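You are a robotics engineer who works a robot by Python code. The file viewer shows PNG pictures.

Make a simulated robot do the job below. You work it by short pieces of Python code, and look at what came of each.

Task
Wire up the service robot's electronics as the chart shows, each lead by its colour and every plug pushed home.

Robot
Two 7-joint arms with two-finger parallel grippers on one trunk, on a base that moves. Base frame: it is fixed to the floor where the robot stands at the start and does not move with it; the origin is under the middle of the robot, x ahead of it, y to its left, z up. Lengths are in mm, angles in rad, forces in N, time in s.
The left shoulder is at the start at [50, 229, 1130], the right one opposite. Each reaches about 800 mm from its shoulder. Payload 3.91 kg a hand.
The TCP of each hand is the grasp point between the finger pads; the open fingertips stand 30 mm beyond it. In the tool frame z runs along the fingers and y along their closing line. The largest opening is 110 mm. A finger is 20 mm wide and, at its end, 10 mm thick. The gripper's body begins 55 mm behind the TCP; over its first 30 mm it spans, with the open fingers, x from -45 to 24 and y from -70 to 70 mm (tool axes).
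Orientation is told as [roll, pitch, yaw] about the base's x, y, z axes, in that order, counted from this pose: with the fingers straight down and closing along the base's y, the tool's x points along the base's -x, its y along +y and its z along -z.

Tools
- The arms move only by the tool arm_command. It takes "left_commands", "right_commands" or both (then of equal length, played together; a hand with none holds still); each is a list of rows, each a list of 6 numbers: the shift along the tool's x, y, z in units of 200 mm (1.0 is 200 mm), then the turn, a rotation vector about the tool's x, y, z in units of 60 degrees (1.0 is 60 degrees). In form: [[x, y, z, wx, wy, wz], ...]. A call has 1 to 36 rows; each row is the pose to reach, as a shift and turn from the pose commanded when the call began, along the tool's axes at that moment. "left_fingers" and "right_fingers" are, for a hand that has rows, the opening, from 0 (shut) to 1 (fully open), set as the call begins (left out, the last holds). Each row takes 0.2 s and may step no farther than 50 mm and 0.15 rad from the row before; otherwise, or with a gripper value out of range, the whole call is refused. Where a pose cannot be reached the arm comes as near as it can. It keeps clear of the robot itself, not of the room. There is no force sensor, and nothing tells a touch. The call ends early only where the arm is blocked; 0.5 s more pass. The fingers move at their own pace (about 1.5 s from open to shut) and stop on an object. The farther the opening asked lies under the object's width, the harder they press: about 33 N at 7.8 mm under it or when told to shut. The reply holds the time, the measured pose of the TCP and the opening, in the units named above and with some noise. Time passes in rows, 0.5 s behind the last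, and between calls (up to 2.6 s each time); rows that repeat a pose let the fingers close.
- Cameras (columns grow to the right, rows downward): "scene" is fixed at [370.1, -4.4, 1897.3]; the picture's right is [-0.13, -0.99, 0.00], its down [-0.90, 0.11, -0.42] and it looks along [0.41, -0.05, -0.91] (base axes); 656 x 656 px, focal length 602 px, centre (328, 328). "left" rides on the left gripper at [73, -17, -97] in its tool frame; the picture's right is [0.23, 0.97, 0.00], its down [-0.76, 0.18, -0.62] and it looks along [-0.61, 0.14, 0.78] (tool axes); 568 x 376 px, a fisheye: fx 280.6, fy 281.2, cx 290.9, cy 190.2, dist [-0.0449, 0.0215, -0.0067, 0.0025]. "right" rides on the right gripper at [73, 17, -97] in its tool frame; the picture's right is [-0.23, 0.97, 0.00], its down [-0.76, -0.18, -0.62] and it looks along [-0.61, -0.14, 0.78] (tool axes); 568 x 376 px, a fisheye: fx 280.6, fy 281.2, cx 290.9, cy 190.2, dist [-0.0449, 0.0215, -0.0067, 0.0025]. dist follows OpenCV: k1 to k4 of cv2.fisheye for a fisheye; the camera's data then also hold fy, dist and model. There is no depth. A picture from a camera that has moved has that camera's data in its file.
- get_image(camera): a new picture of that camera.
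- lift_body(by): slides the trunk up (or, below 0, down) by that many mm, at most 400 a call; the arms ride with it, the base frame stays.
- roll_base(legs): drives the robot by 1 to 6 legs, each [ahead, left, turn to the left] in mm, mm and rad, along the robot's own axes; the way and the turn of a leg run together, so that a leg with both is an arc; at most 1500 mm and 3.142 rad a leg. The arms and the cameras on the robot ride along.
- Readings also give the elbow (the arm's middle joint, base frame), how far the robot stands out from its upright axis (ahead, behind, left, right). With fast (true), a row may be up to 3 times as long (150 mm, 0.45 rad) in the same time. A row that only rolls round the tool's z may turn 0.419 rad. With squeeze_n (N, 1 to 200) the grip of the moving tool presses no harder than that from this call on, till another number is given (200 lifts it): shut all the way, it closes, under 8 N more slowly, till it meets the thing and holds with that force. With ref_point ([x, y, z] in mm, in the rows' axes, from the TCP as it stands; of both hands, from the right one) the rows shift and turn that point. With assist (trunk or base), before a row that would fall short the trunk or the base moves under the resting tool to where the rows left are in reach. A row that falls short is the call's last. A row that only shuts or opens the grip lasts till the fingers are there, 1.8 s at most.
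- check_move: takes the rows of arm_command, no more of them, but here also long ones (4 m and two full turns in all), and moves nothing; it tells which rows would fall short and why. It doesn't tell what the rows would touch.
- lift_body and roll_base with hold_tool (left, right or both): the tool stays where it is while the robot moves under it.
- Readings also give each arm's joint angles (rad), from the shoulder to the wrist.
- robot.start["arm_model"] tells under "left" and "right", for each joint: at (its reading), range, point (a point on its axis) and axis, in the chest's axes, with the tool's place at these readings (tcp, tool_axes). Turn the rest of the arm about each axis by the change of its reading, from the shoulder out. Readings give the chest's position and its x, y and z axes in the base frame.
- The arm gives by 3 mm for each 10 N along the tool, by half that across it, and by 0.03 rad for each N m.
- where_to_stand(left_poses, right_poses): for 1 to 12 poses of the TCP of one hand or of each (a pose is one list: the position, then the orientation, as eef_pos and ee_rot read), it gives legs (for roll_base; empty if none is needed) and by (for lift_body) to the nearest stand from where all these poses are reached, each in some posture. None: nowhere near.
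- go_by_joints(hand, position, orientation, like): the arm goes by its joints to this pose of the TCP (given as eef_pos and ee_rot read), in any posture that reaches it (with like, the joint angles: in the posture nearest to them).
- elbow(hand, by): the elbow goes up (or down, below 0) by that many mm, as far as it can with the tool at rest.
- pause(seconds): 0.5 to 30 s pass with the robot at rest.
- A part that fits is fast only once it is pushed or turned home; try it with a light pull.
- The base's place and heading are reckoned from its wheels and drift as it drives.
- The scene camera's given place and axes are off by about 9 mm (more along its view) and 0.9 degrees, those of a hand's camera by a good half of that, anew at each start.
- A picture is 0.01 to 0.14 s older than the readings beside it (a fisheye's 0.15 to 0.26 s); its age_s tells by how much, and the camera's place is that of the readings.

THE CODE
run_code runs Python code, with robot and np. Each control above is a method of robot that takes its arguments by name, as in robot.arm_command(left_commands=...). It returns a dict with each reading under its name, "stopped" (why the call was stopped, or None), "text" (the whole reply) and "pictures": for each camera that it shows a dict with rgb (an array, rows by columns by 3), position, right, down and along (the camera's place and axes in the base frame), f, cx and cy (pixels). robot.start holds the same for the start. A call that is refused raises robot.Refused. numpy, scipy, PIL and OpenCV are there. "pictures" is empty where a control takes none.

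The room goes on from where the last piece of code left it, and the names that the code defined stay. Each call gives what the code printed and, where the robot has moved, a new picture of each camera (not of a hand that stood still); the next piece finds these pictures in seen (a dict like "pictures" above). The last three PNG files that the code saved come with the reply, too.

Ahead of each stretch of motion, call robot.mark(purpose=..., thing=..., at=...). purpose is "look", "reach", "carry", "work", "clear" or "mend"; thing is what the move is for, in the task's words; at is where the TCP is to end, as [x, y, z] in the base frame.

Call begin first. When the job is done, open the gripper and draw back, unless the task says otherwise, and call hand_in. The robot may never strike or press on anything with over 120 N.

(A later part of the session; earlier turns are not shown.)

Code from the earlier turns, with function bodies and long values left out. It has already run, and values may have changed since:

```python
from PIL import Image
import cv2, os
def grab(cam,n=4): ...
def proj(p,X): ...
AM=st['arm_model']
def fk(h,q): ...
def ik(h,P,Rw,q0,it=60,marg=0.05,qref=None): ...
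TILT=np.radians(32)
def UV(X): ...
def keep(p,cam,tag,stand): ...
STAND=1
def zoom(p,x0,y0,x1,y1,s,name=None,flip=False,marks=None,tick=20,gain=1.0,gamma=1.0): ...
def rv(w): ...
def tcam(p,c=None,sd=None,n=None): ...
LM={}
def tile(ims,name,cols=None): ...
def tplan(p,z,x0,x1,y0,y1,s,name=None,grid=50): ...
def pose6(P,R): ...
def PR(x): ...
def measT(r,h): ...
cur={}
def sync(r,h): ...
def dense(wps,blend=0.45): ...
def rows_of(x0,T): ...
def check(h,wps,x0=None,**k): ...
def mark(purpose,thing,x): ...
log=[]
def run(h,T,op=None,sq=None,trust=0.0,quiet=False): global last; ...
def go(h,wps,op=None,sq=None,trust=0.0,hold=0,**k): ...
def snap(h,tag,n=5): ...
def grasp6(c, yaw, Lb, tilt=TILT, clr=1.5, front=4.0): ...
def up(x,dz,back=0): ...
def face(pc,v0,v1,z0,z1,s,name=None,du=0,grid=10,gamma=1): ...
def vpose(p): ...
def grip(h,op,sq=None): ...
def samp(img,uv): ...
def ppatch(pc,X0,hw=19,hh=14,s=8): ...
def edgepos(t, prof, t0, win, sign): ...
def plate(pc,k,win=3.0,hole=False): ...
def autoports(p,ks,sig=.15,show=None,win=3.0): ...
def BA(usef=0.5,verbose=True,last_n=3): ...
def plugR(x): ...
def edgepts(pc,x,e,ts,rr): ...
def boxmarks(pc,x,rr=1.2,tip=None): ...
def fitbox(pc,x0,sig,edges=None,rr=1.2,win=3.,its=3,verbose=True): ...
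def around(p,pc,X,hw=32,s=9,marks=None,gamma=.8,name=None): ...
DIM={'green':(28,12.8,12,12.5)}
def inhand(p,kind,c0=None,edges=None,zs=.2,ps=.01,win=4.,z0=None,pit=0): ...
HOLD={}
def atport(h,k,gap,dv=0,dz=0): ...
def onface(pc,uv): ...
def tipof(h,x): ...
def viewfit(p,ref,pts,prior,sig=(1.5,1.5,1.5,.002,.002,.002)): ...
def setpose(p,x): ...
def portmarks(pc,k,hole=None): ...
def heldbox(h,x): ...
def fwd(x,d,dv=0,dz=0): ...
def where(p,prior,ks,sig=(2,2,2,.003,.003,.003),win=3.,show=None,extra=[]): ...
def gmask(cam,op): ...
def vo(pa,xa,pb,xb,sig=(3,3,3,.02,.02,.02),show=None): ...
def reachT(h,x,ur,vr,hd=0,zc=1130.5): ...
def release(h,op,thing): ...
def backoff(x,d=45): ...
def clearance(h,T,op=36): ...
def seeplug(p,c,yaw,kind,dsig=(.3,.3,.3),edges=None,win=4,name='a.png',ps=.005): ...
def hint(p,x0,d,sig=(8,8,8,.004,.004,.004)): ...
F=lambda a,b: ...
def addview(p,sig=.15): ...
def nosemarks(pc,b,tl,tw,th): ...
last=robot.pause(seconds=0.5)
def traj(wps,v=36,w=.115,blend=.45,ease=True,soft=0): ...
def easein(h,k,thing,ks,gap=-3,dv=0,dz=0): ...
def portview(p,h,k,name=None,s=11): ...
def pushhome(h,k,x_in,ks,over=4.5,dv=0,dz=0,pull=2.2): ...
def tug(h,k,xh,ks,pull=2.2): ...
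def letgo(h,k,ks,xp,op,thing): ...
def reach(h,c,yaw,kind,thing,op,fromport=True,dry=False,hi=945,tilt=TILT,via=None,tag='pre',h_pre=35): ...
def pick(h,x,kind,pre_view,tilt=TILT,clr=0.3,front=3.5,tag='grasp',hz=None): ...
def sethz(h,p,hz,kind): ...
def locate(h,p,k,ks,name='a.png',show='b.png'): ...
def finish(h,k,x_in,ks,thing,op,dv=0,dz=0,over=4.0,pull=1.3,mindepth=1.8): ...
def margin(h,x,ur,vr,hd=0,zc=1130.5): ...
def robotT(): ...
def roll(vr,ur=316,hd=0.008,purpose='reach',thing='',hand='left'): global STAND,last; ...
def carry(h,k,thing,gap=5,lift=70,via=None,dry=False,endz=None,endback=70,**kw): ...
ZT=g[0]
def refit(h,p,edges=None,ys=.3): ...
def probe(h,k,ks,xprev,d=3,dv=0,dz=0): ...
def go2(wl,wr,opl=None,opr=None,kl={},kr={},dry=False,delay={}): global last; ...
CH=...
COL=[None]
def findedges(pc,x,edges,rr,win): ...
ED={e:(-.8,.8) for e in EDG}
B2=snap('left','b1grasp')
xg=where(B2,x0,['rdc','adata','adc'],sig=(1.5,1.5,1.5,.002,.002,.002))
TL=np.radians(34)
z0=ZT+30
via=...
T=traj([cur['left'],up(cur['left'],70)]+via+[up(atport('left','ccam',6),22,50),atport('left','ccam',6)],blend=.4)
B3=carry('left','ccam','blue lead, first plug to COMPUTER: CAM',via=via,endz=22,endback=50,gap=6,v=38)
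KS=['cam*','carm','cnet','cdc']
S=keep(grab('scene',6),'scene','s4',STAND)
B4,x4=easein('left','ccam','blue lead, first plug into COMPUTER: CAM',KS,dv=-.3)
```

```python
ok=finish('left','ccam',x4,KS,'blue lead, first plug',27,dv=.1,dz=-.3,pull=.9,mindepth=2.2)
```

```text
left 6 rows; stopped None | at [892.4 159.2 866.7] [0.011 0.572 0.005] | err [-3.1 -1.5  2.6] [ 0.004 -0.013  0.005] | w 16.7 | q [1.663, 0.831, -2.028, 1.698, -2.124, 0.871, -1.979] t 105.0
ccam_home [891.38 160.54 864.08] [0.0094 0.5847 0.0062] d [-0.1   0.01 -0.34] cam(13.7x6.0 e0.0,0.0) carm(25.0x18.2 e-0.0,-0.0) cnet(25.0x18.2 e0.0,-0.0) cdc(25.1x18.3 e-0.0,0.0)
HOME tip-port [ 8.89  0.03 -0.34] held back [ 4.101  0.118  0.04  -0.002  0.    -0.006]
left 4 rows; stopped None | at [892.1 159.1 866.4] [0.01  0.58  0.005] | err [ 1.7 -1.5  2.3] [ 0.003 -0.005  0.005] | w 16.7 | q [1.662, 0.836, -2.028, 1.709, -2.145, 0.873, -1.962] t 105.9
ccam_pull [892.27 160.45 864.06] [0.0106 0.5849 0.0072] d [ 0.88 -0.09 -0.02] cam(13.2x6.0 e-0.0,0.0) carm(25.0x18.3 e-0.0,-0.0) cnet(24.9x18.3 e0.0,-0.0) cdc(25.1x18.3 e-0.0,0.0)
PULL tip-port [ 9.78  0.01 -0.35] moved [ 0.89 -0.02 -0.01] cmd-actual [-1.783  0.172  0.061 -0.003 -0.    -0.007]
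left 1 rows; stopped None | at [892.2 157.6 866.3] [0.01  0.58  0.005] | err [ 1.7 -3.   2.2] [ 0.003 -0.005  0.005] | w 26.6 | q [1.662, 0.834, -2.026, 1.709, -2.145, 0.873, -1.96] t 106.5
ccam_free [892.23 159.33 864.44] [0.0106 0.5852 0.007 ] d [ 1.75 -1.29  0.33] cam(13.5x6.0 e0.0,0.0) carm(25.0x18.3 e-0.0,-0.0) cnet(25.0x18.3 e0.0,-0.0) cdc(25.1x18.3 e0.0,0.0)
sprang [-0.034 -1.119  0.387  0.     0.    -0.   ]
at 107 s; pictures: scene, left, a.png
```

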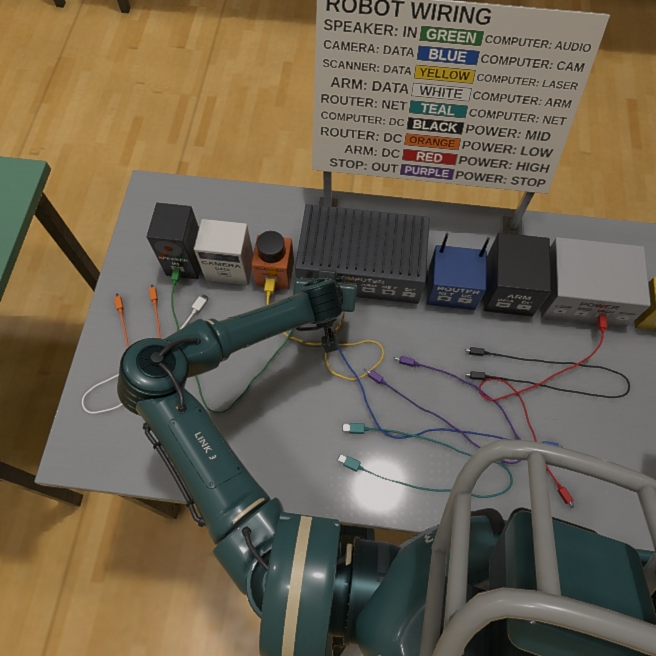

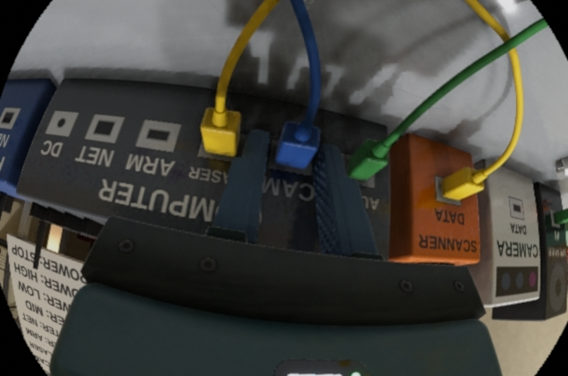

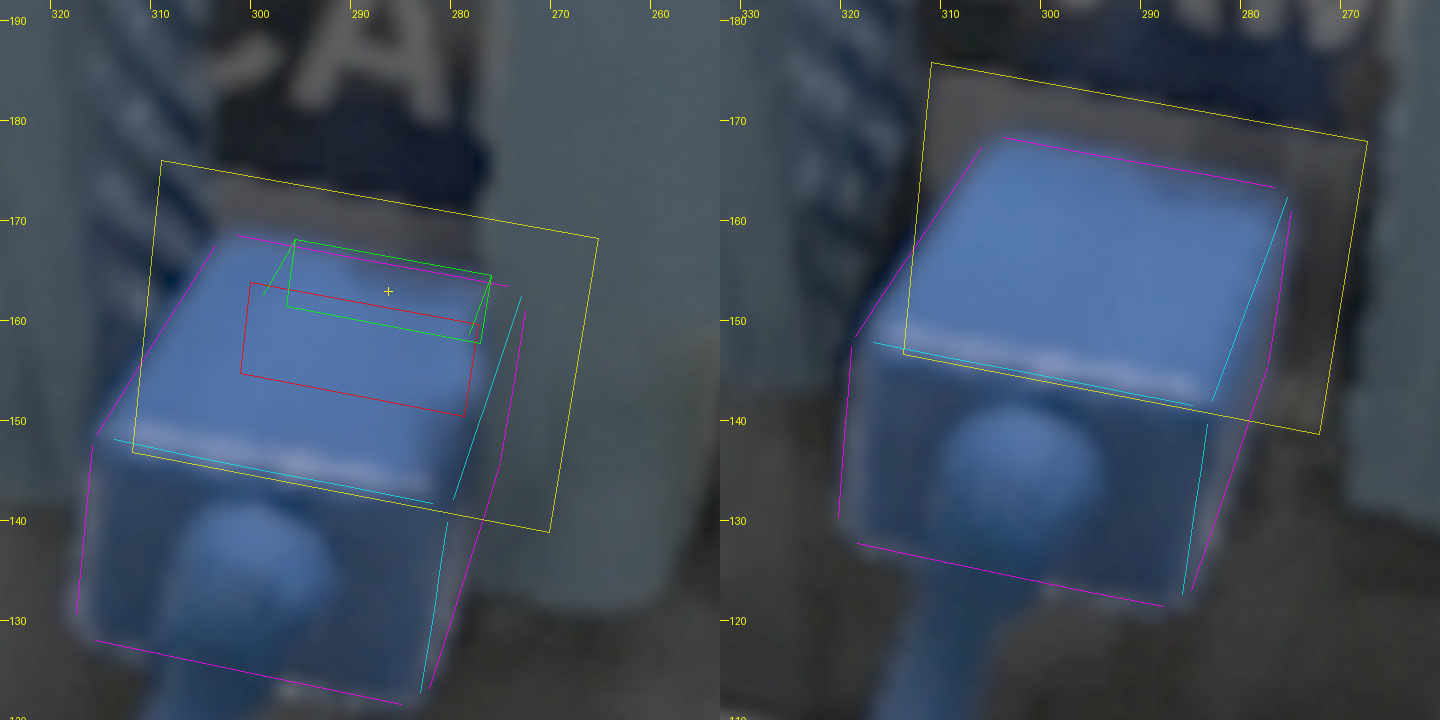

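```python
addview(B3)
DIM['pur']=(28,12.8,12,12.5)
S=keep(grab('scene',8),'scene','s5',STAND)
def sceneplug(S,c,yaw,kind,col):
    COL[0]=None; pc=tcam(S); L,W,H,tp=DIM[kind]
    # colour centroid and axis in a plan view
    s=4; xs=np.arange(-30,30,1/s); XX,YY=np.meshgrid(xs,xs,indexing='ij')
    I=samp(S['rgb'],proj(pc,np.c_[c[0]+XX.ravel(),c[1]+YY.ravel(),np.full(XX.size,ZT+7)])).reshape(*XX.shape,3)
    a=I@np.array(CH[col]) if col in CH else (I.mean(-1) if col=='white' else -I.mean(-1))
    a=a-np.median(a); m=(a>.42*np.percentile(a,98)).astype(np.uint8)
    m=cv2.morphologyEx(m,cv2.MORPH_OPEN,cv2.getStructuringElement(cv2.MORPH_ELLIPSE,(9*s,9*s)))
    n,lab,st_,cen=cv2.connectedComponentsWithStats(m); j=1+np.argmin(np.linalg.norm(cen[1:]-30*s,axis=1))
    P=np.c_[XX[lab==j],YY[lab==j]]; mu=P.mean(0); w,v=np.linalg.eigh(np.cov(P.T)); a_=np.arctan2(v[1,1],v[0,1])
    a_=yaw+(a_-yaw+np.pi/2)%np.pi-np.pi/2
    return np.array(c[:2])+mu,a_
pA,yA=sceneplug(S,(793,-10),np.radians(86),'pur','pur');pB,yB=sceneplug(S,(753,47),np.radians(59),'pur','pur')
print(pA,np.degrees(yA),pB,np.degrees(yB),robotT())
for p,y in((pA,yA),(pB,yB)):
    print([margin('right',grasp6(p,y,28,np.radians(t)),318,-93) for t in(26,32,38)])
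Gp=grasp6(pA,yA,28); mid=(cur['right']+up(Gp,110))/2
reach('right',pA,yA,'pur','',28,fromport=False,via=[mid],dry=True)
check('right',[mid,up(Gp,85,15),up(Gp,35,8),Gp])
```

```text
[792.41060415 -11.09507289] 80.98316177714696 [751.66863345  45.87893357] 59.973531547809046 (np.float64(320.10769377786124), np.float64(-92.7019747086868), np.float64(-0.0024269010729643034))
['0.2(480)', '0.2(472)', '0.3(466)']
['0.4(459)', '0.4(444)', '0.4(432)']
20 rows: right hand would fall short: row 14, 15, 16, 17, 18, 19, 20 (row 14: joint 7 at its end (1 is at the shoulder); short by 31.0 mm and 0.105 rad; another posture of the arm reaches the last pose; with assist the robot looks for a place from which the rows are in reach)
to faces [999 999 190 182 158 150 144 137 131 126 121 116  96  83  74  60  59  59  59  59] | body over table 86 | tips [169 166 161 157 152 147 142 137 131 124 117 109  99  85  66  48  38  37  37  36]
18 rows: right hand would fall short: row 13, 14, 15, 16, 17, 18 (row 13: joint 7 at its end (1 is at the shoulder); short by 7.0 mm and 0.017 rad; another posture of the arm reaches the last pose; with assist the robot looks for a place from which the rows are in reach)
at 107 s; pictures: scene
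```

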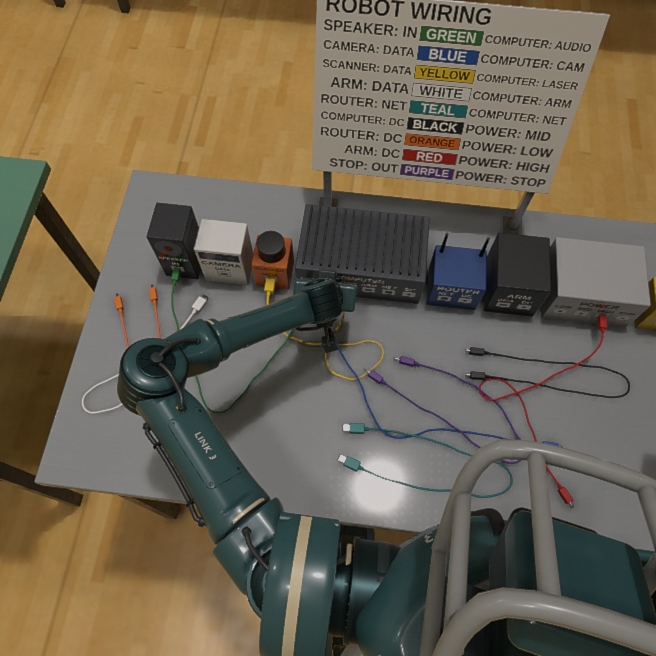

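```python
def family(h,x,ur=None,vr=None,hd=0,zc=1130.5):
    if ur is None: ur,vr,hd=robotT()
    P,R=PR(x); Rb=rv([0,0,hd]); Pc=Rb.T@(P-[ur,vr,zc]);Rc=Rb.T@R; out=[]
    rng=np.random.default_rng(0); rg=np.array(AM[h]['range'])
    for i in range(40):
        q0=np.array([1.6,.5,-2,1.7,-2,1,-2])+rng.normal(0,.6,7); q,e=ik(h,Pc,Rc,q0,marg=.02)
        if e<2e-3: out.append((fk(h,q)[2][3][2]+zc,q,np.minimum(q-rg[:,0],rg[:,1]-q).min()))
    out.sort(key=lambda a:a[0]); lastz=-1
    for z,q,m in out:
        if z-lastz>20: print('  elbow z %.0f'%z,q.round(2),'margin %.2f'%m); lastz=z
print(last['right_elbow'],last['right_joint angles'])
family('right',Gp); print(); family('right',up(Gp,35,8)); print(); family('right',grasp6(pB,yB,28))
x0=cur['right']
for frac,zz in((.3,950),(.15,920),(.5,900)):
    m1=up(Gp,0); m1[:3]=[770,-160,zz]; m1[3]=x0[3]+frac*(Gp[3]-x0[3]); m2=up(Gp,60,15); m2[3]-=.35
    check('right',[m1,m2,up(Gp,35,8),Gp])
```

```text
[191.5, -697.0, 1106.4] [2.155, 1.71, -1.984, 2.25, -1.899, 1.33, -2.398]
  elbow z 877 [ 0.44 -0.34 -0.27  1.51 -2.84  1.73  2.19] margin 0.02

  elbow z 884 [ 0.48 -0.36 -0.25  1.58 -2.84  1.84  2.22] margin 0.02

  elbow z 862 [ 0.43 -0.18 -0.75  1.65 -2.84  1.53  2.96] margin 0.02
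  elbow z 913 [ 0.77  0.07 -1.13  1.65 -2.51  1.34 -2.94] margin 0.06
  elbow z 954 [ 0.95  0.13 -1.33  1.65 -2.37  1.21 -2.78] margin 0.22
  elbow z 997 [ 1.12  0.16 -1.52  1.65 -2.27  1.08 -2.65] margin 0.36
  elbow z 1023 [ 1.22  0.16 -1.63  1.65 -2.22  1.   -2.58] margin 0.43
  elbow z 1058 [ 1.35  0.14 -1.77  1.65 -2.15  0.89 -2.48] margin 0.52
  elbow z 1083 [ 1.43  0.12 -1.87  1.65 -2.11  0.82 -2.42] margin 0.52
  elbow z 1106 [ 1.52  0.09 -1.96  1.65 -2.08  0.74 -2.35] margin 0.49
  elbow z 1129 [ 1.6   0.05 -2.05  1.65 -2.05  0.66 -2.29] margin 0.45
  elbow z 1150 [ 1.67  0.01 -2.13  1.65 -2.03  0.58 -2.22] margin 0.41
  elbow z 1170 [ 1.74 -0.04 -2.21  1.65 -2.01  0.5  -2.15] margin 0.36
  elbow z 1198 [ 1.84 -0.12 -2.33  1.65 -2.01  0.38 -2.01] margin 0.24
  elbow z 1228 [ 1.96 -0.25 -2.47  1.65 -2.13  0.23 -1.73] margin 0.10
22 rows: right hand would fall short: row 19, 20, 21, 22 (row 19: joint 7 at its end (1 is at the shoulder); short by 3.0 mm and 0.035 rad; another posture of the arm reaches the last pose; with assist the robot looks for a place from which the rows are in reach)
23 rows: right hand would fall short: row 21, 22, 23 (row 21: joint 7 at its end (1 is at the shoulder); short by 16.0 mm and 0.122 rad; another posture of the arm reaches the last pose; with assist the robot looks for a place from which the rows are in reach)
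20 rows: right hand would fall short: row 18, 19, 20 (row 18: joint 7 at its end (1 is at the shoulder); short by 18.0 mm and 0.14 rad; another posture of the arm reaches the last pose; with assist the robot looks for a place from which the rows are in reach)
at 107 s; pictures: scene
```

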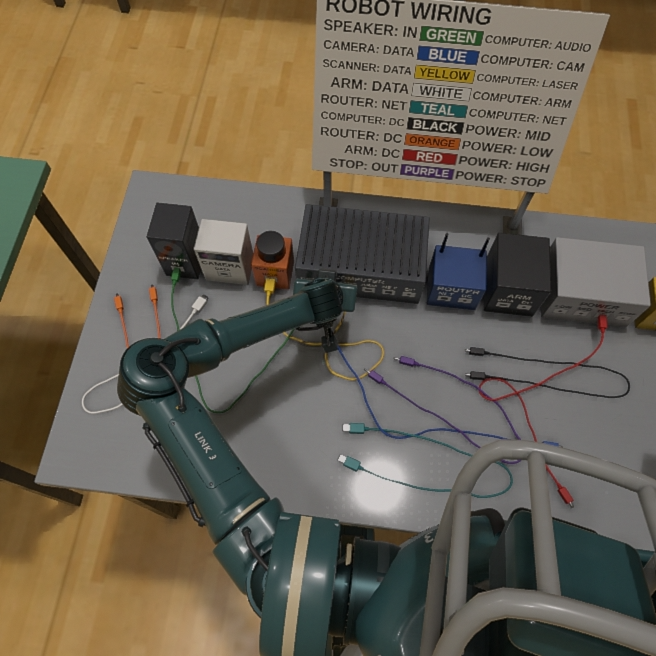

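```python
for yd in(74,71,68):
    Gp=grasp6(pA,np.radians(yd),28)
    m1=up(Gp,0); m1[:3]=[765,-190,950]; m1[3]=x0[3]+.55*(Gp[3]-x0[3]); m2=up(Gp,80,15); m2[3]-=.12
    print(yd); check('right',[m1,m2,up(Gp,35,8),Gp,up(Gp,60)],blend=.2)
    family('right',up(Gp,35,8))
```

```text
74
20 rows: right hand would fall short: row 16, 17, 18, 19, 20 (row 16: joint 7 at its end (1 is at the shoulder); short by 7.0 mm and 0.017 rad; another posture of the arm reaches the last pose; with assist the robot looks for a place from which the rows are in reach)
  elbow z 876 [ 0.45 -0.32 -0.32  1.64 -2.84  1.79  2.38] margin 0.02
71
20 rows: every row is in reach
  elbow z 873 [ 0.44 -0.3  -0.35  1.66 -2.84  1.77  2.45] margin 0.02
  elbow z 1118 [ 1.55  0.32 -1.87  1.66 -1.71  0.71 -2.98] margin 0.02
  elbow z 1139 [ 1.62  0.29 -1.97  1.66 -1.65  0.63 -2.97] margin 0.03
  elbow z 1159 [ 1.7   0.26 -2.06  1.66 -1.58  0.55 -2.96] margin 0.04
  elbow z 1193 [ 1.82  0.19 -2.22  1.66 -1.44  0.41 -2.98] margin 0.02
68
20 rows: every row is in reach
  elbow z 870 [ 0.44 -0.28 -0.39  1.68 -2.84  1.75  2.52] margin 0.02
  elbow z 1041 [ 1.26  0.35 -1.52  1.68 -1.95  0.99 -2.98] margin 0.02
  elbow z 1063 [ 1.35  0.35 -1.62  1.68 -1.9   0.91 -2.95] margin 0.05
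  elbow z 1088 [ 1.44  0.34 -1.74  1.68 -1.84  0.83 -2.91] margin 0.09
  elbow z 1112 [ 1.53  0.32 -1.85  1.68 -1.79  0.74 -2.88] margin 0.12
  elbow z 1133 [ 1.6   0.3  -1.94  1.68 -1.74  0.66 -2.86] margin 0.14
  elbow z 1154 [ 1.68  0.27 -2.03  1.68 -1.68  0.58 -2.84] margin 0.16
  elbow z 1213 [ 1.88  0.13 -2.3   1.68 -1.46  0.33 -2.84] margin 0.16
  elbow z 1233 [ 1.95  0.06 -2.4   1.68 -1.31  0.23 -2.91] margin 0.09
at 107 s; pictures: scene
```

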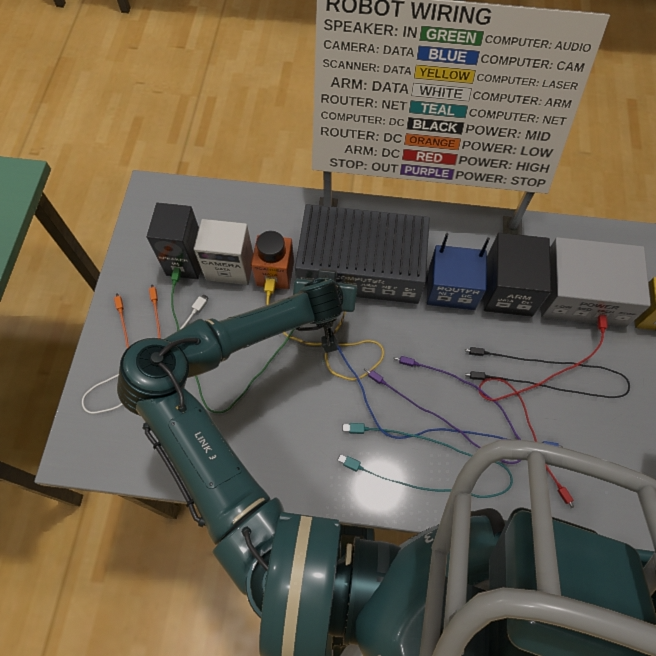

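```python
Gp=grasp6(pA,np.radians(69),28)
m1=up(Gp,0); m1[:3]=[765,-190,950]; m1[3]=x0[3]+.55*(Gp[3]-x0[3]); m2=up(Gp,80,15); m2[3]-=.12
wr=[m1,m2,up(Gp,35,8)]
parkL=np.array([770,200,990,-.1,TILT,0]); wl=[backoff(cur['left'],80),parkL]
go2(wl,wr,kr=dict(soft=3),dry=True)
mark('reach','purple lead, first plug',Gp)
go2(wl,wr,opr=30,kr=dict(soft=3))
U1=snap('right','p1pre'); COL[0]='pur'
x,im=seeplug(U1,pA,yA,'pur',(.5,.5,.2),edges=ED,win=5);xb,im2=seeplug(U1,pB,yB,'pur',(.5,.5,.2),edges=ED,win=5); tile([im,im2],'a.png')
zoom(U1,0,0,568,290,2.7,'b.png',True)
```

```text
20 every row is in reach
apart [567, 537, 502, 471, 445, 422, 400, 375, 347, 320, 293, 268, 245, 228, 221, 225, 230, 230, 231, 231]
to faces [ 10  25  44  64  85 103 133 139 139 139 139 139 139 139 139 139 139 139 139 139] | body over table 91 | tips [ 45  64  86 107 127 145 156 161 161 161 161 161 161 161 161 161 161 161 161 161]
to faces [999 195 192 167 159 152 144 137 130 124 118 113 109 105  98  67  66  66  65  65] | body over table 86 | tips [169 165 159 154 148 143 137 131 125 119 113 105  96  84  65  48  38  37  37  36]
left 20 rows; stopped None | at [770.6 199.7 991.8] [-0.097  0.557 -0.006] | err [ 0.6 -0.3  1.8] [ 0.003 -0.001 -0.006] | w 26.6 | q [1.995, 1.302, -1.96, 2.206, -1.887, 1.141, -2.255]
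right 20 rows; stopped None | at [789.3 -33.9 866. ] [1.196 0.562 0.003] | err [ 4.9 -1.9  0.4] [-0.009  0.003  0.003] | w 29.4 | q [1.634, 0.288, -1.983, 1.658, -1.684, 0.621, -2.89]
box [790.39  -6.09 804.3 ] [1.4   0.    0.001] [27.8  12.56 11.97] | res ft:0.1 ft:0.1 rt:0.2 rt:0.4 rb:1.4 rb:-0.3 lt:-1.0 lt:-0.5 Rt:-0.6 Rt:-0.1 lb:-0.7 lb:0.0 rl:0.0 rl:0.0 rR:0.7 rR:0.5 fl:0.1 fl:0.2
box [750.87  51.27 804.28] [ 1.104 -0.    -0.   ] [27.65 12.49 11.76] | res ft:0.1 ft:0.2 rt:0.6 rt:0.6 rb:-0.7 rb:-0.1 lt:0.5 lt:-0.0 Rt:0.1 Rt:0.4 Rb:0.5 Rb:-0.0 rl:0.0 rl:-0.6 rR:-1.1 rR:0.7 fR:-0.0 fR:-0.1
at 111 s; pictures: scene, right, left, a.png, b.png
```

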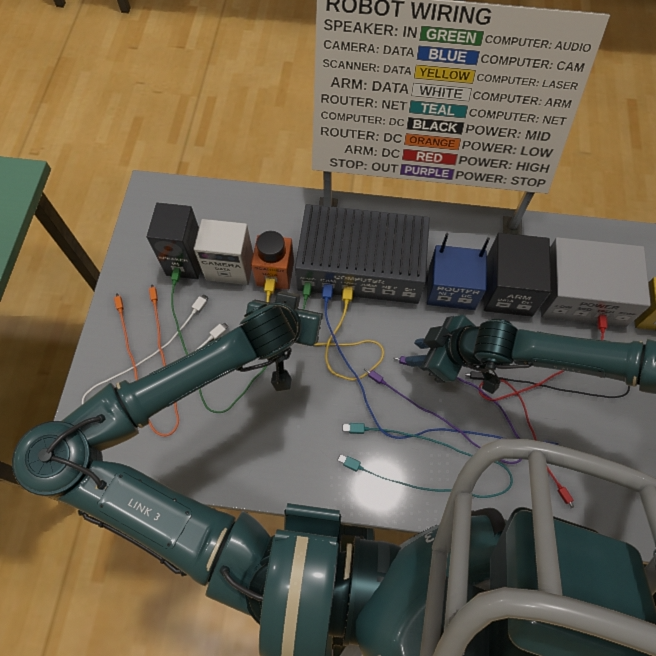

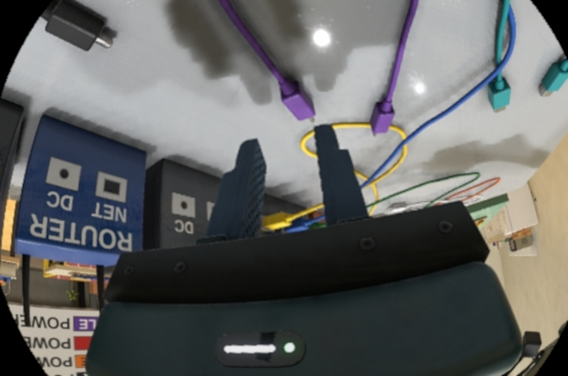

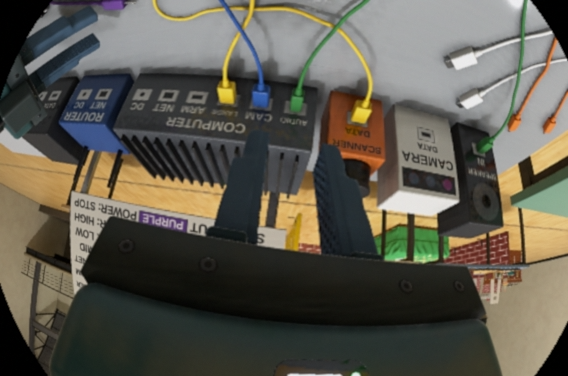

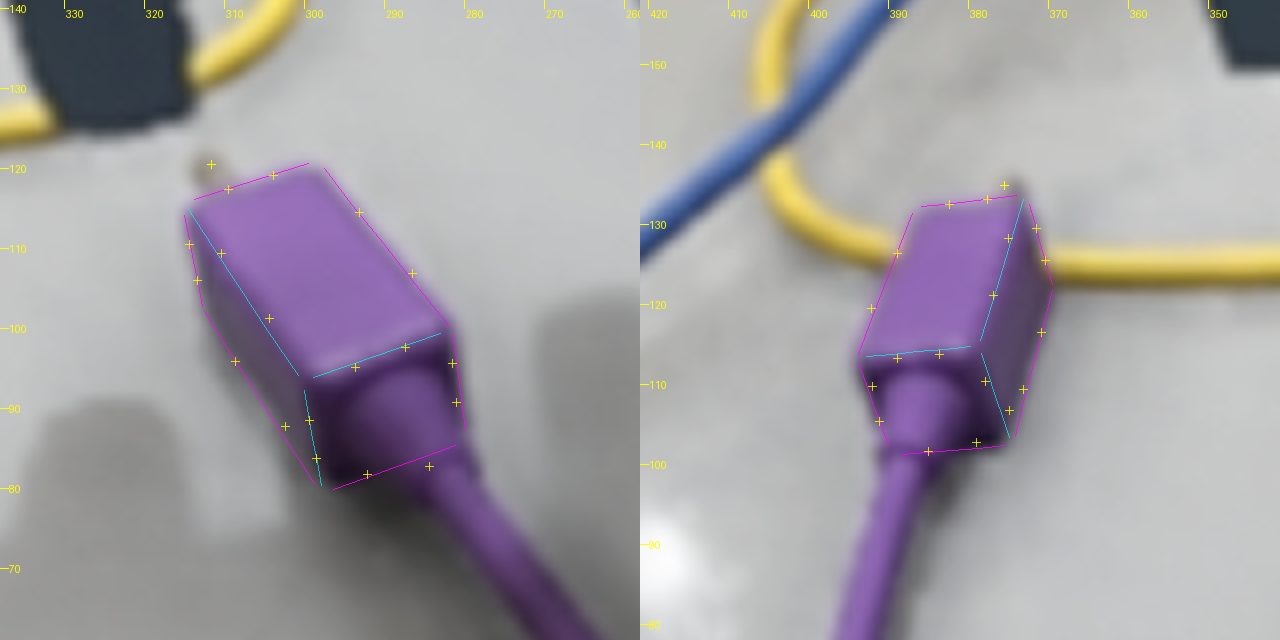

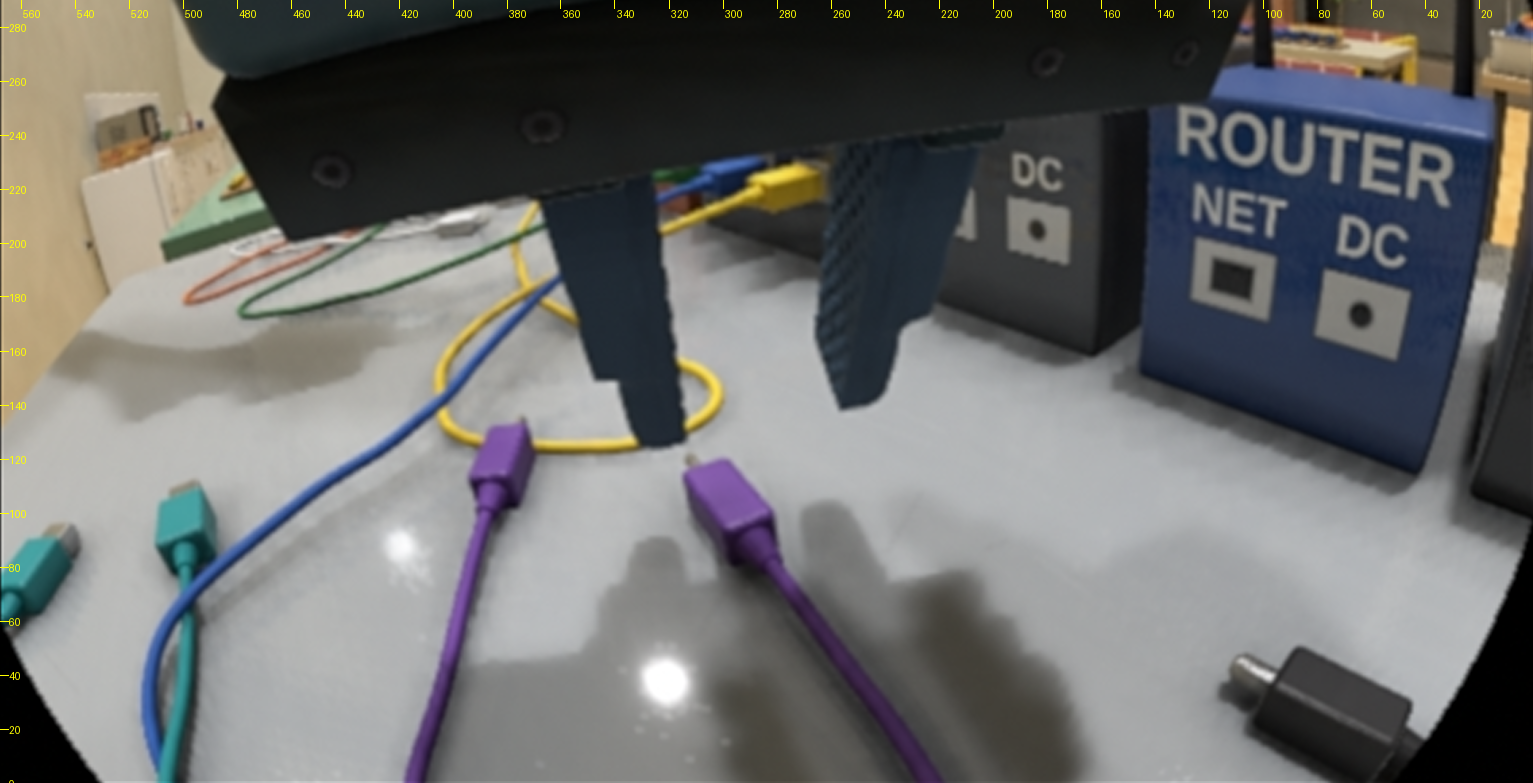

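```python
import inspect
S=keep(grab('scene',6),'scene','S',STAND)
tplan(S,ZT+5,480,1000,-660,660,1.1,'a.png',50)
U1b=snap('right','U1b')
zoom(U1b,0,0,568,376,2.2,'b.png',True)
Image.fromarray(S['rgb']).save('c.png')
```

```text
at 111 s; pictures: a.png, b.png, c.png
```

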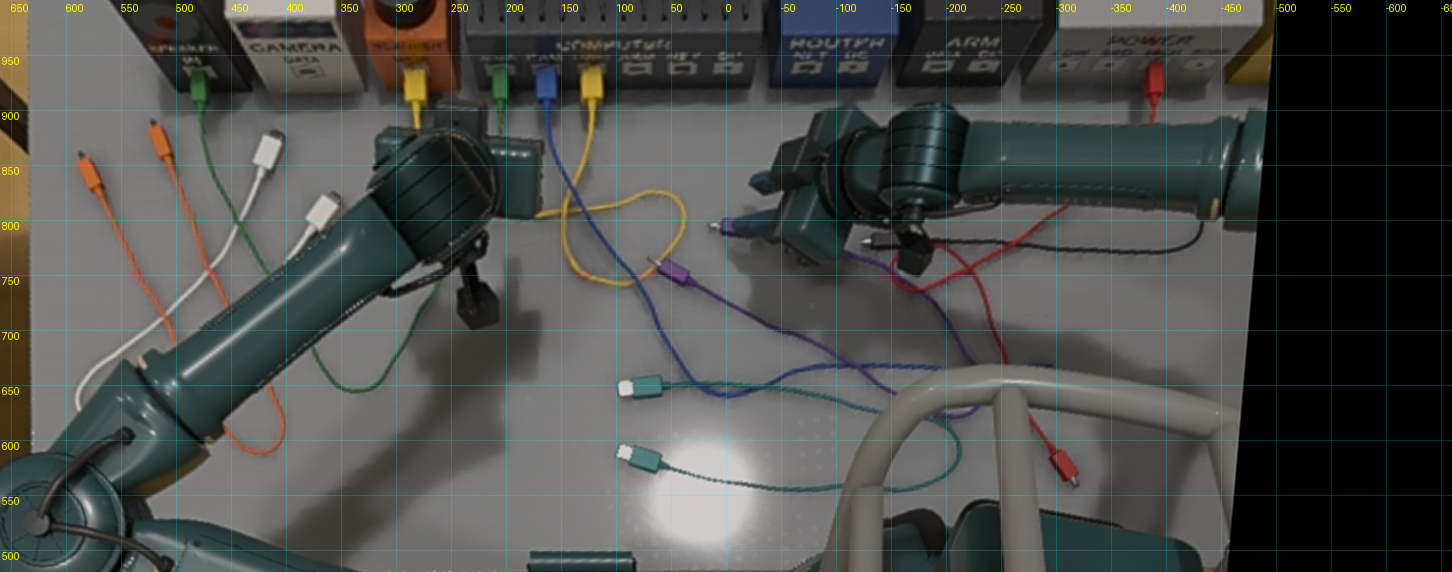

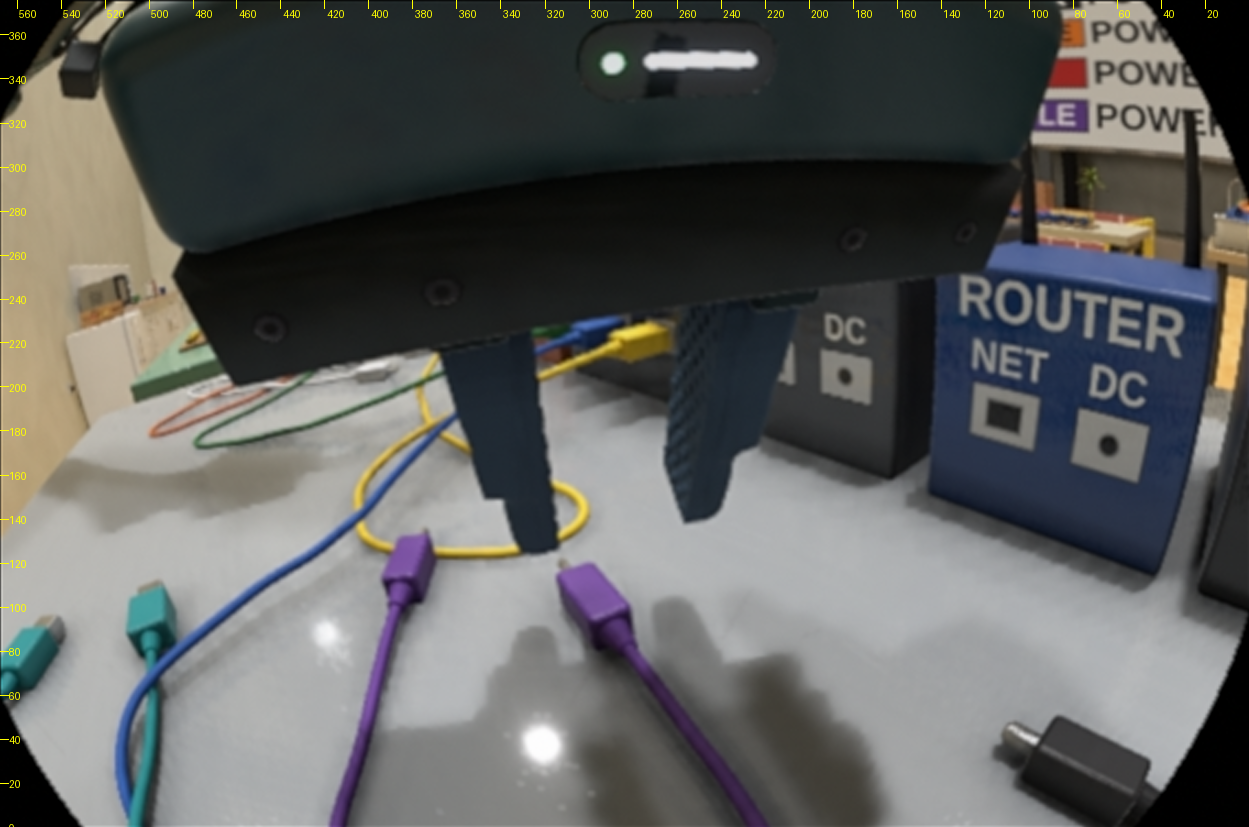

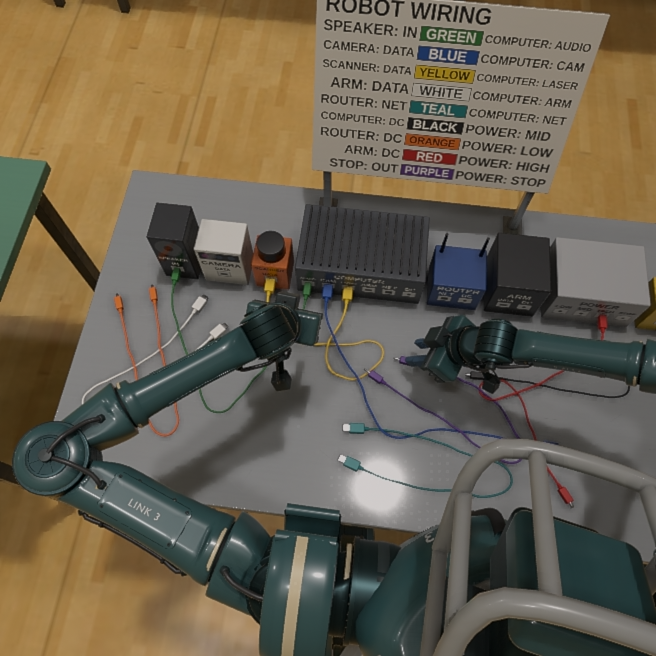

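```python
U1=U1b
print(vpose(U1),cur['right'],log[-1])
xw=where(U1,vpose(U1),['cdc','rnet','rdc'],sig=(3,3,3,.004,.004,.004),show='b.png')
COL[0]='pur'
x,im=seeplug(U1,(790.4,-6.1),np.radians(80),'pur',edges=ED)
im.save('a.png')
```

```text
[789.42221511 -32.15917361 865.75466093   1.19582126   0.56059383   0.00032479] [789.28670046 -33.92927965 866.           1.19570463   0.56200361   0.00338476] ('right', array([784.39102507, -31.98679065, 865.55126772,   1.20427718,   0.55850536,   0.        ]), array([789.28670046, -33.92927965, 866.        ,   1.19570463,   0.56200361,   0.00338476]), [1.634, 0.288, -1.983, 1.658, -1.684, 0.621, -2.89], 29.4, 110.8)
U1b [791.26 -35.08 864.72] [ 1.1959  0.5594 -0.    ] d [ 1.83 -2.92 -1.04] cdc(25.4x18.4 e0.0,-0.0) rnet(25.6x18.5 e-0.0,-0.0) rdc(25.3x18.5 e0.0,0.0)
box [791.33 -10.41 804.26] [ 1.356 -0.001  0.   ] [27.87 12.93 11.87] | res ft:0.1 ft:0.2 rt:-0.1 rt:0.1 rb:0.7 rb:-0.6 lt:-1.7 lt:-0.9 Rt:-1.1 Rt:0.1 lb:-1.5 lb:-0.6 rl:2.6 rl:2.6 rR:-0.0 rR:0.2 fl:0.1 fl:0.2
at 111 s; pictures: b.png, a.png
```

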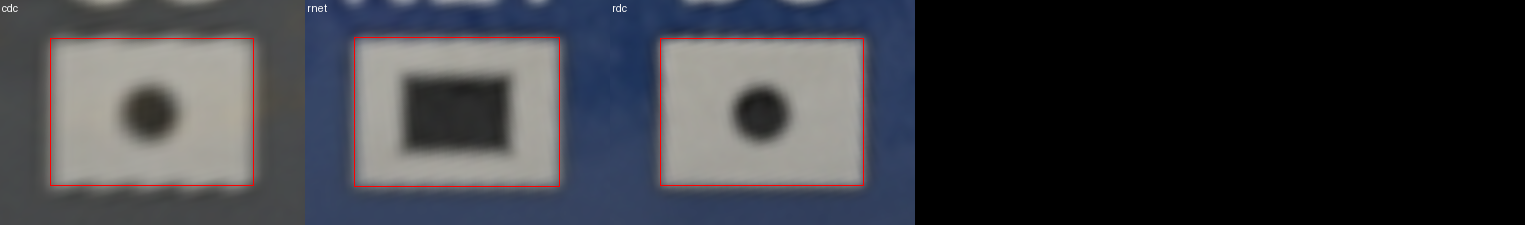

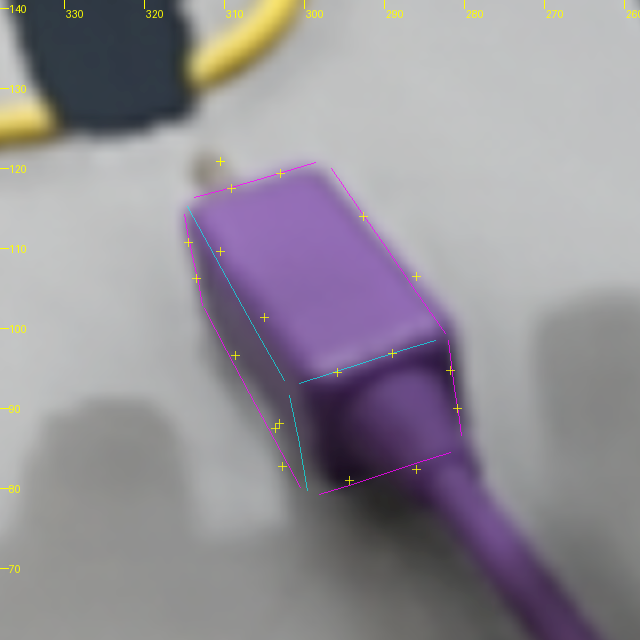

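```python
print(AM['right']['range'])
xx=x.copy(); xx[3]=1.2
G=grasp6(xx[:2],1.2,28,TILT,.3,3.5); print(G)
c0=cur['right'].copy(); cur['right']=vpose(U1); 
check('right',[up(G,14),G],v=20,blend=.4,soft=1); cur['right']=c0
```

```text
[[-1.15192, 2.96706], [-0.40143, 2.56563], [-2.56563, 2.56563], [0.03491, 2.51327], [-2.86234, 2.86234], [-2.00713, 2.00713], [-3.00197, 3.00197]]
[786.30446678 -23.34165701 829.35126772   1.2          0.55850536   0.        ]
5 rows: every row is in reach
at 111 s; pictures: scene
```

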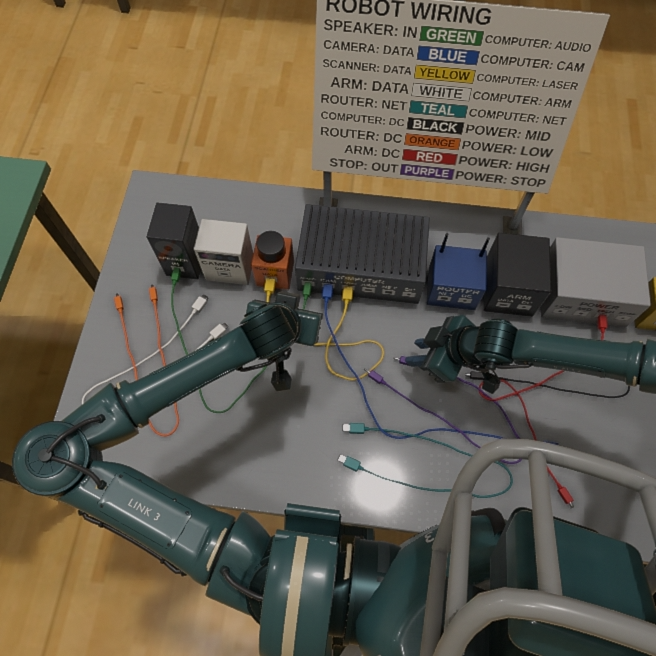

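```python
COL[0]='pur'
U2,im=pick('right',xx,'pur',U1,tag='p1grasp')
im.save('a.png'); zoom(U2,0,0,568,290,2.7,'c.png',True)
```

```text
right 5 rows; stopped None | at [782.9 -23.1 829.8] [ 1.2    0.563 -0.002] | err [-3.4  0.3  0.4] [-0.     0.004 -0.002] | w 29.4 | q [1.56, 0.236, -2.011, 1.6, -1.761, 0.579, -2.857] t 111.9
right 1 rows; stopped None | at [783.3 -20.7 831. ] [ 1.202  0.558 -0.002] | err [-3.   2.6  1.6] [ 0.002 -0.001 -0.002] | w 11.8 | q [1.564, 0.23, -2.011, 1.597, -1.754, 0.586, -2.861] t 112.7
z readings over table [31.5 32.7 32.7] aim 31.0
box [791.51  -9.98 804.3 ] [ 1.2   -0.001 -0.001] [27.97 12.8  12.  ] | res ft:0.3 ft:-0.2 rt:-0.2 rt:0.1 Rt:0.2 Rt:-0.8 rl:-0.2 rl:0.2 rR:0.1 rR:0.2
in tool [ 1.26  0.02 29.22] axis [-0.849 -0.     0.528] pitch to tool 31.88
height used 31.47
at 113 s; pictures: scene, right, a.png, c.png
```

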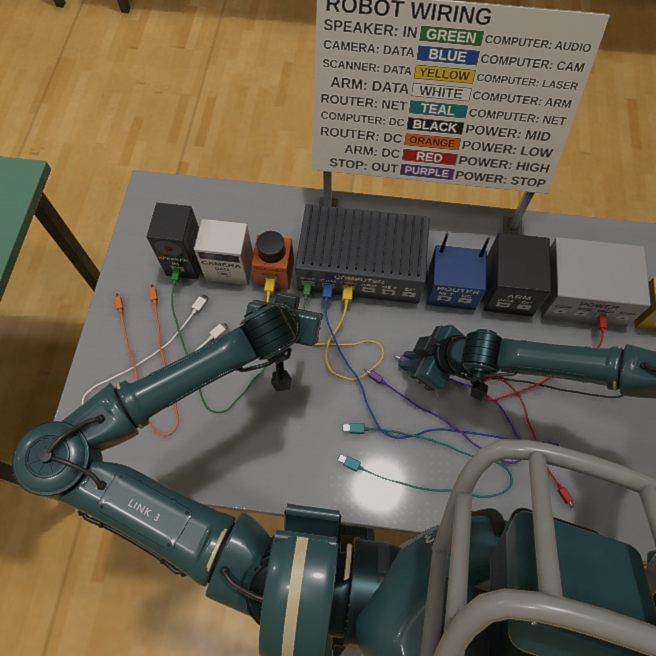

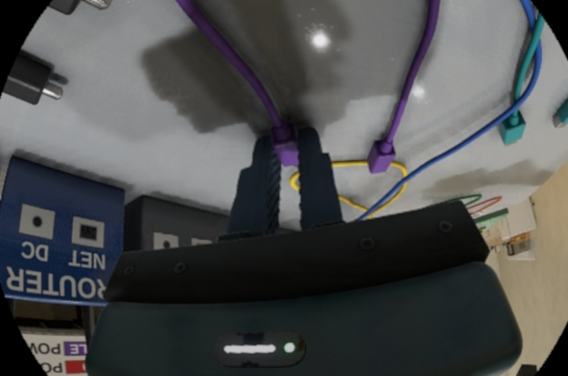

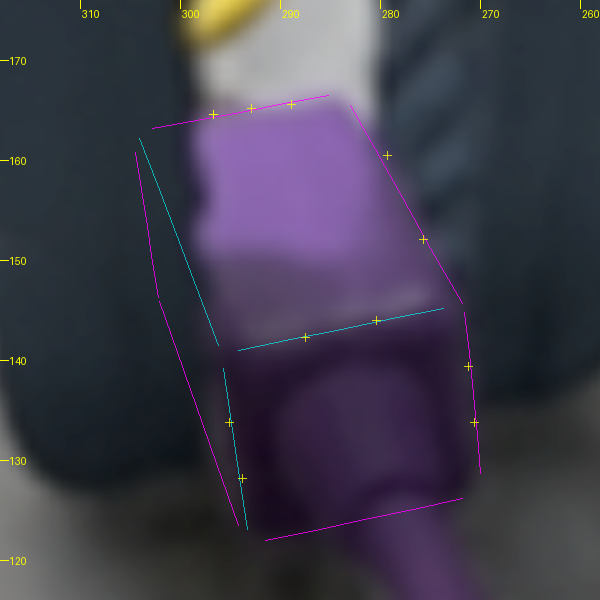

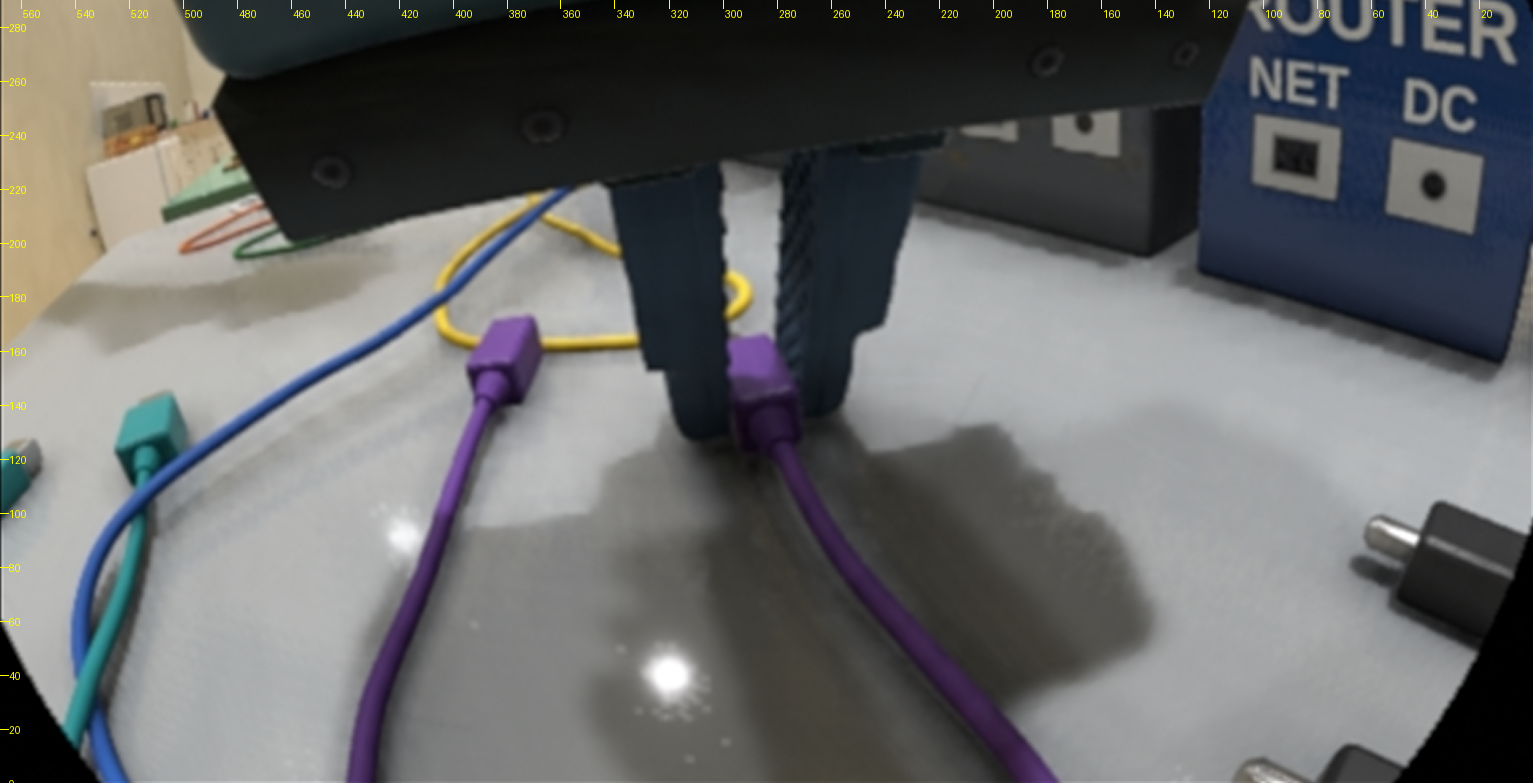

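```python
x2=where(U2,vpose(U2),['rnet','rdc'],sig=(3,3,3,.003,.003,.003),show='b.png'); print(x2[2]-ZT)
for hz in (31.5,32.0,32.4):
    im=sethz('right',U2,hz,'pur')
im.save('a.png')
```

```text
p1grasp [784.97 -21.38 829.55] [ 1.2006  0.5538 -0.0022] d [-1.34  1.96 -0.23] rnet(25.6x18.7 e0.0,-0.1) rdc(25.4x18.6 e-0.0,0.1)
31.238258470049686
box [790.18  -8.07 804.3 ] [ 1.2   -0.002 -0.002] [27.97 12.8  12.  ] | res ft:0.3 ft:-0.2 rt:-0.2 rt:0.1 Rt:0.2 Rt:-0.8 rl:-0.2 rl:0.2 rR:0.1 rR:0.2
in tool [ 1.25  0.02 29.22] axis [-0.85  -0.     0.527] pitch to tool 31.82
box [790.68  -7.25 804.31] [ 1.2   -0.    -0.002] [27.98 12.84 12.  ] | res ft:0.2 ft:-0.2 rt:-0.2 rt:0.2 Rt:0.2 Rt:-0.8 rl:-0.1 rl:0.3 rR:0.1 rR:0.1
in tool [ 0.71 -0.14 30.13] axis [-0.851 -0.     0.526] pitch to tool 31.73
box [791.08  -6.59 804.33] [ 1.2    0.001 -0.002] [27.99 12.87 12.  ] | res ft:0.2 ft:-0.2 rt:-0.2 rt:0.2 Rt:0.2 Rt:-0.7 rl:-0.1 rl:0.3 rR:0.0 rR:0.1
in tool [ 0.27 -0.28 30.86] axis [-0.851 -0.     0.525] pitch to tool 31.67
at 113 s; pictures: b.png, a.png
```

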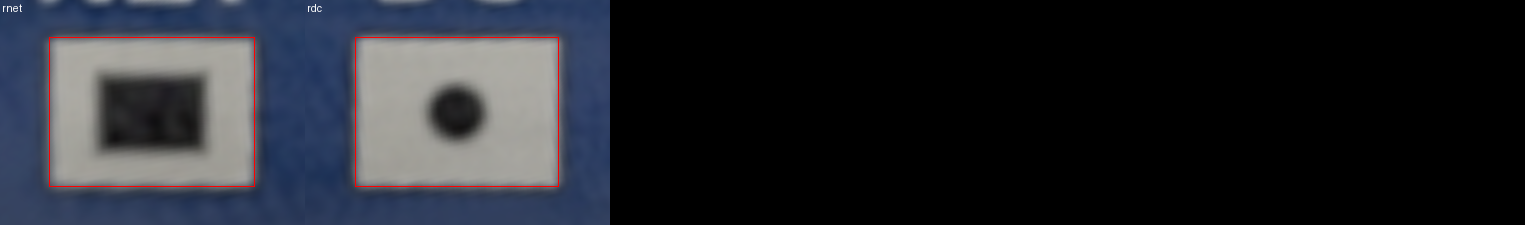

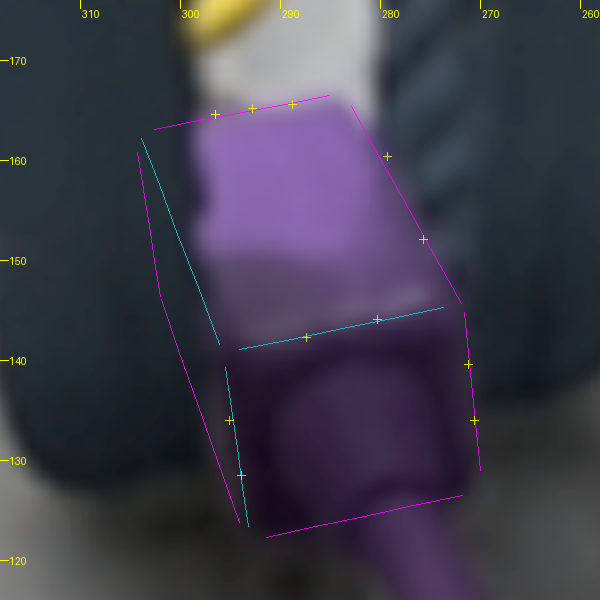

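```python
im=sethz('right',U2,32.0,'pur'); HOLD['right']['c'][1]=-.25
cur['right'][:3]=vpose(U2)[:3]
via=[np.array([735,-200,915,.6,TILT,0])]
carry('right','stop','purple lead plug',via=via,dry=True)
print(atport('right','stop',5),[ (k,LM['P_'+k].round(2)) for k in ('low','mid','high','stop','out')])
```

```text
box [790.68  -7.25 804.31] [ 1.2   -0.    -0.002] [27.98 12.84 12.  ] | res ft:0.2 ft:-0.2 rt:-0.2 rt:0.2 Rt:0.2 Rt:-0.8 rl:-0.1 rl:0.3 rR:0.1 rR:0.1
in tool [ 0.71 -0.14 30.13] axis [-0.851 -0.     0.526] pitch to tool 31.73
23 rows: every row is in reach
to faces [ 65  66 101 117 129 137 143 146 145 140 133 123 114 105  93  75  54  37  27  24  23  23  22] | body over table 63 | tips [14 39 64 73 77 80 82 83 83 82 81 79 77 74 70 58 40 34 34 34 34 34 34]
[ 876.81990712 -414.73587306  863.07983176    0.00717873    0.55382852    0.        ] [('low', array([ 922.59, -294.4 ,  837.09])), ('mid', array([ 922.88, -334.46,  837.09])), ('high', array([ 923.18, -374.58,  837.08])), ('stop', array([ 923.56, -414.65,  837.08])), ('out', array([ 924.16, -489.88,  837.09]))]
at 113 s; pictures: scene
```

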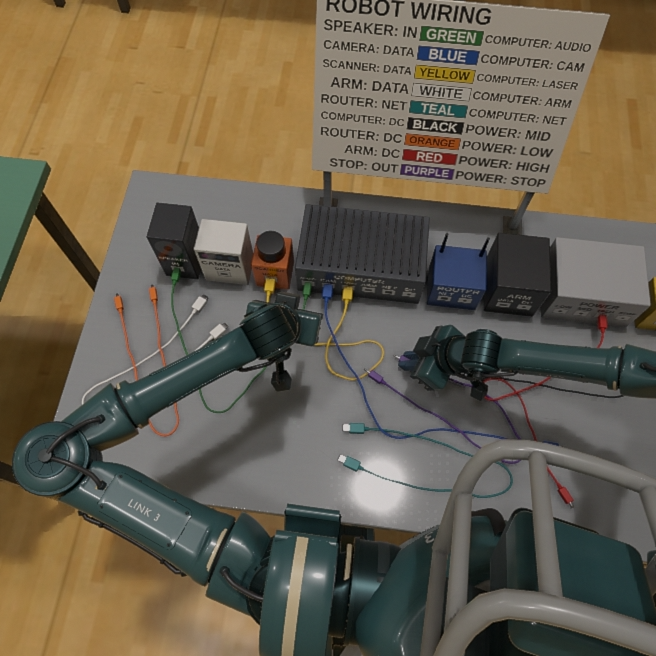

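```python
U3=carry('right','stop','purple lead plug to POWER STOP',via=via)
zoom(U3,0,0,568,290,2.7,'c.png',True)
```

```text
right 23 rows; stopped None | at [ 877.1 -415.3  862.9] [0.011 0.558 0.   ] | err [ 0.3 -0.5 -0.2] [0.003 0.004 0.   ] | w 11.7 | q [1.737, 0.991, -2.138, 1.71, -2.044, 0.747, -2.159] t 117.4
at 117 s; pictures: scene, right, c.png
```

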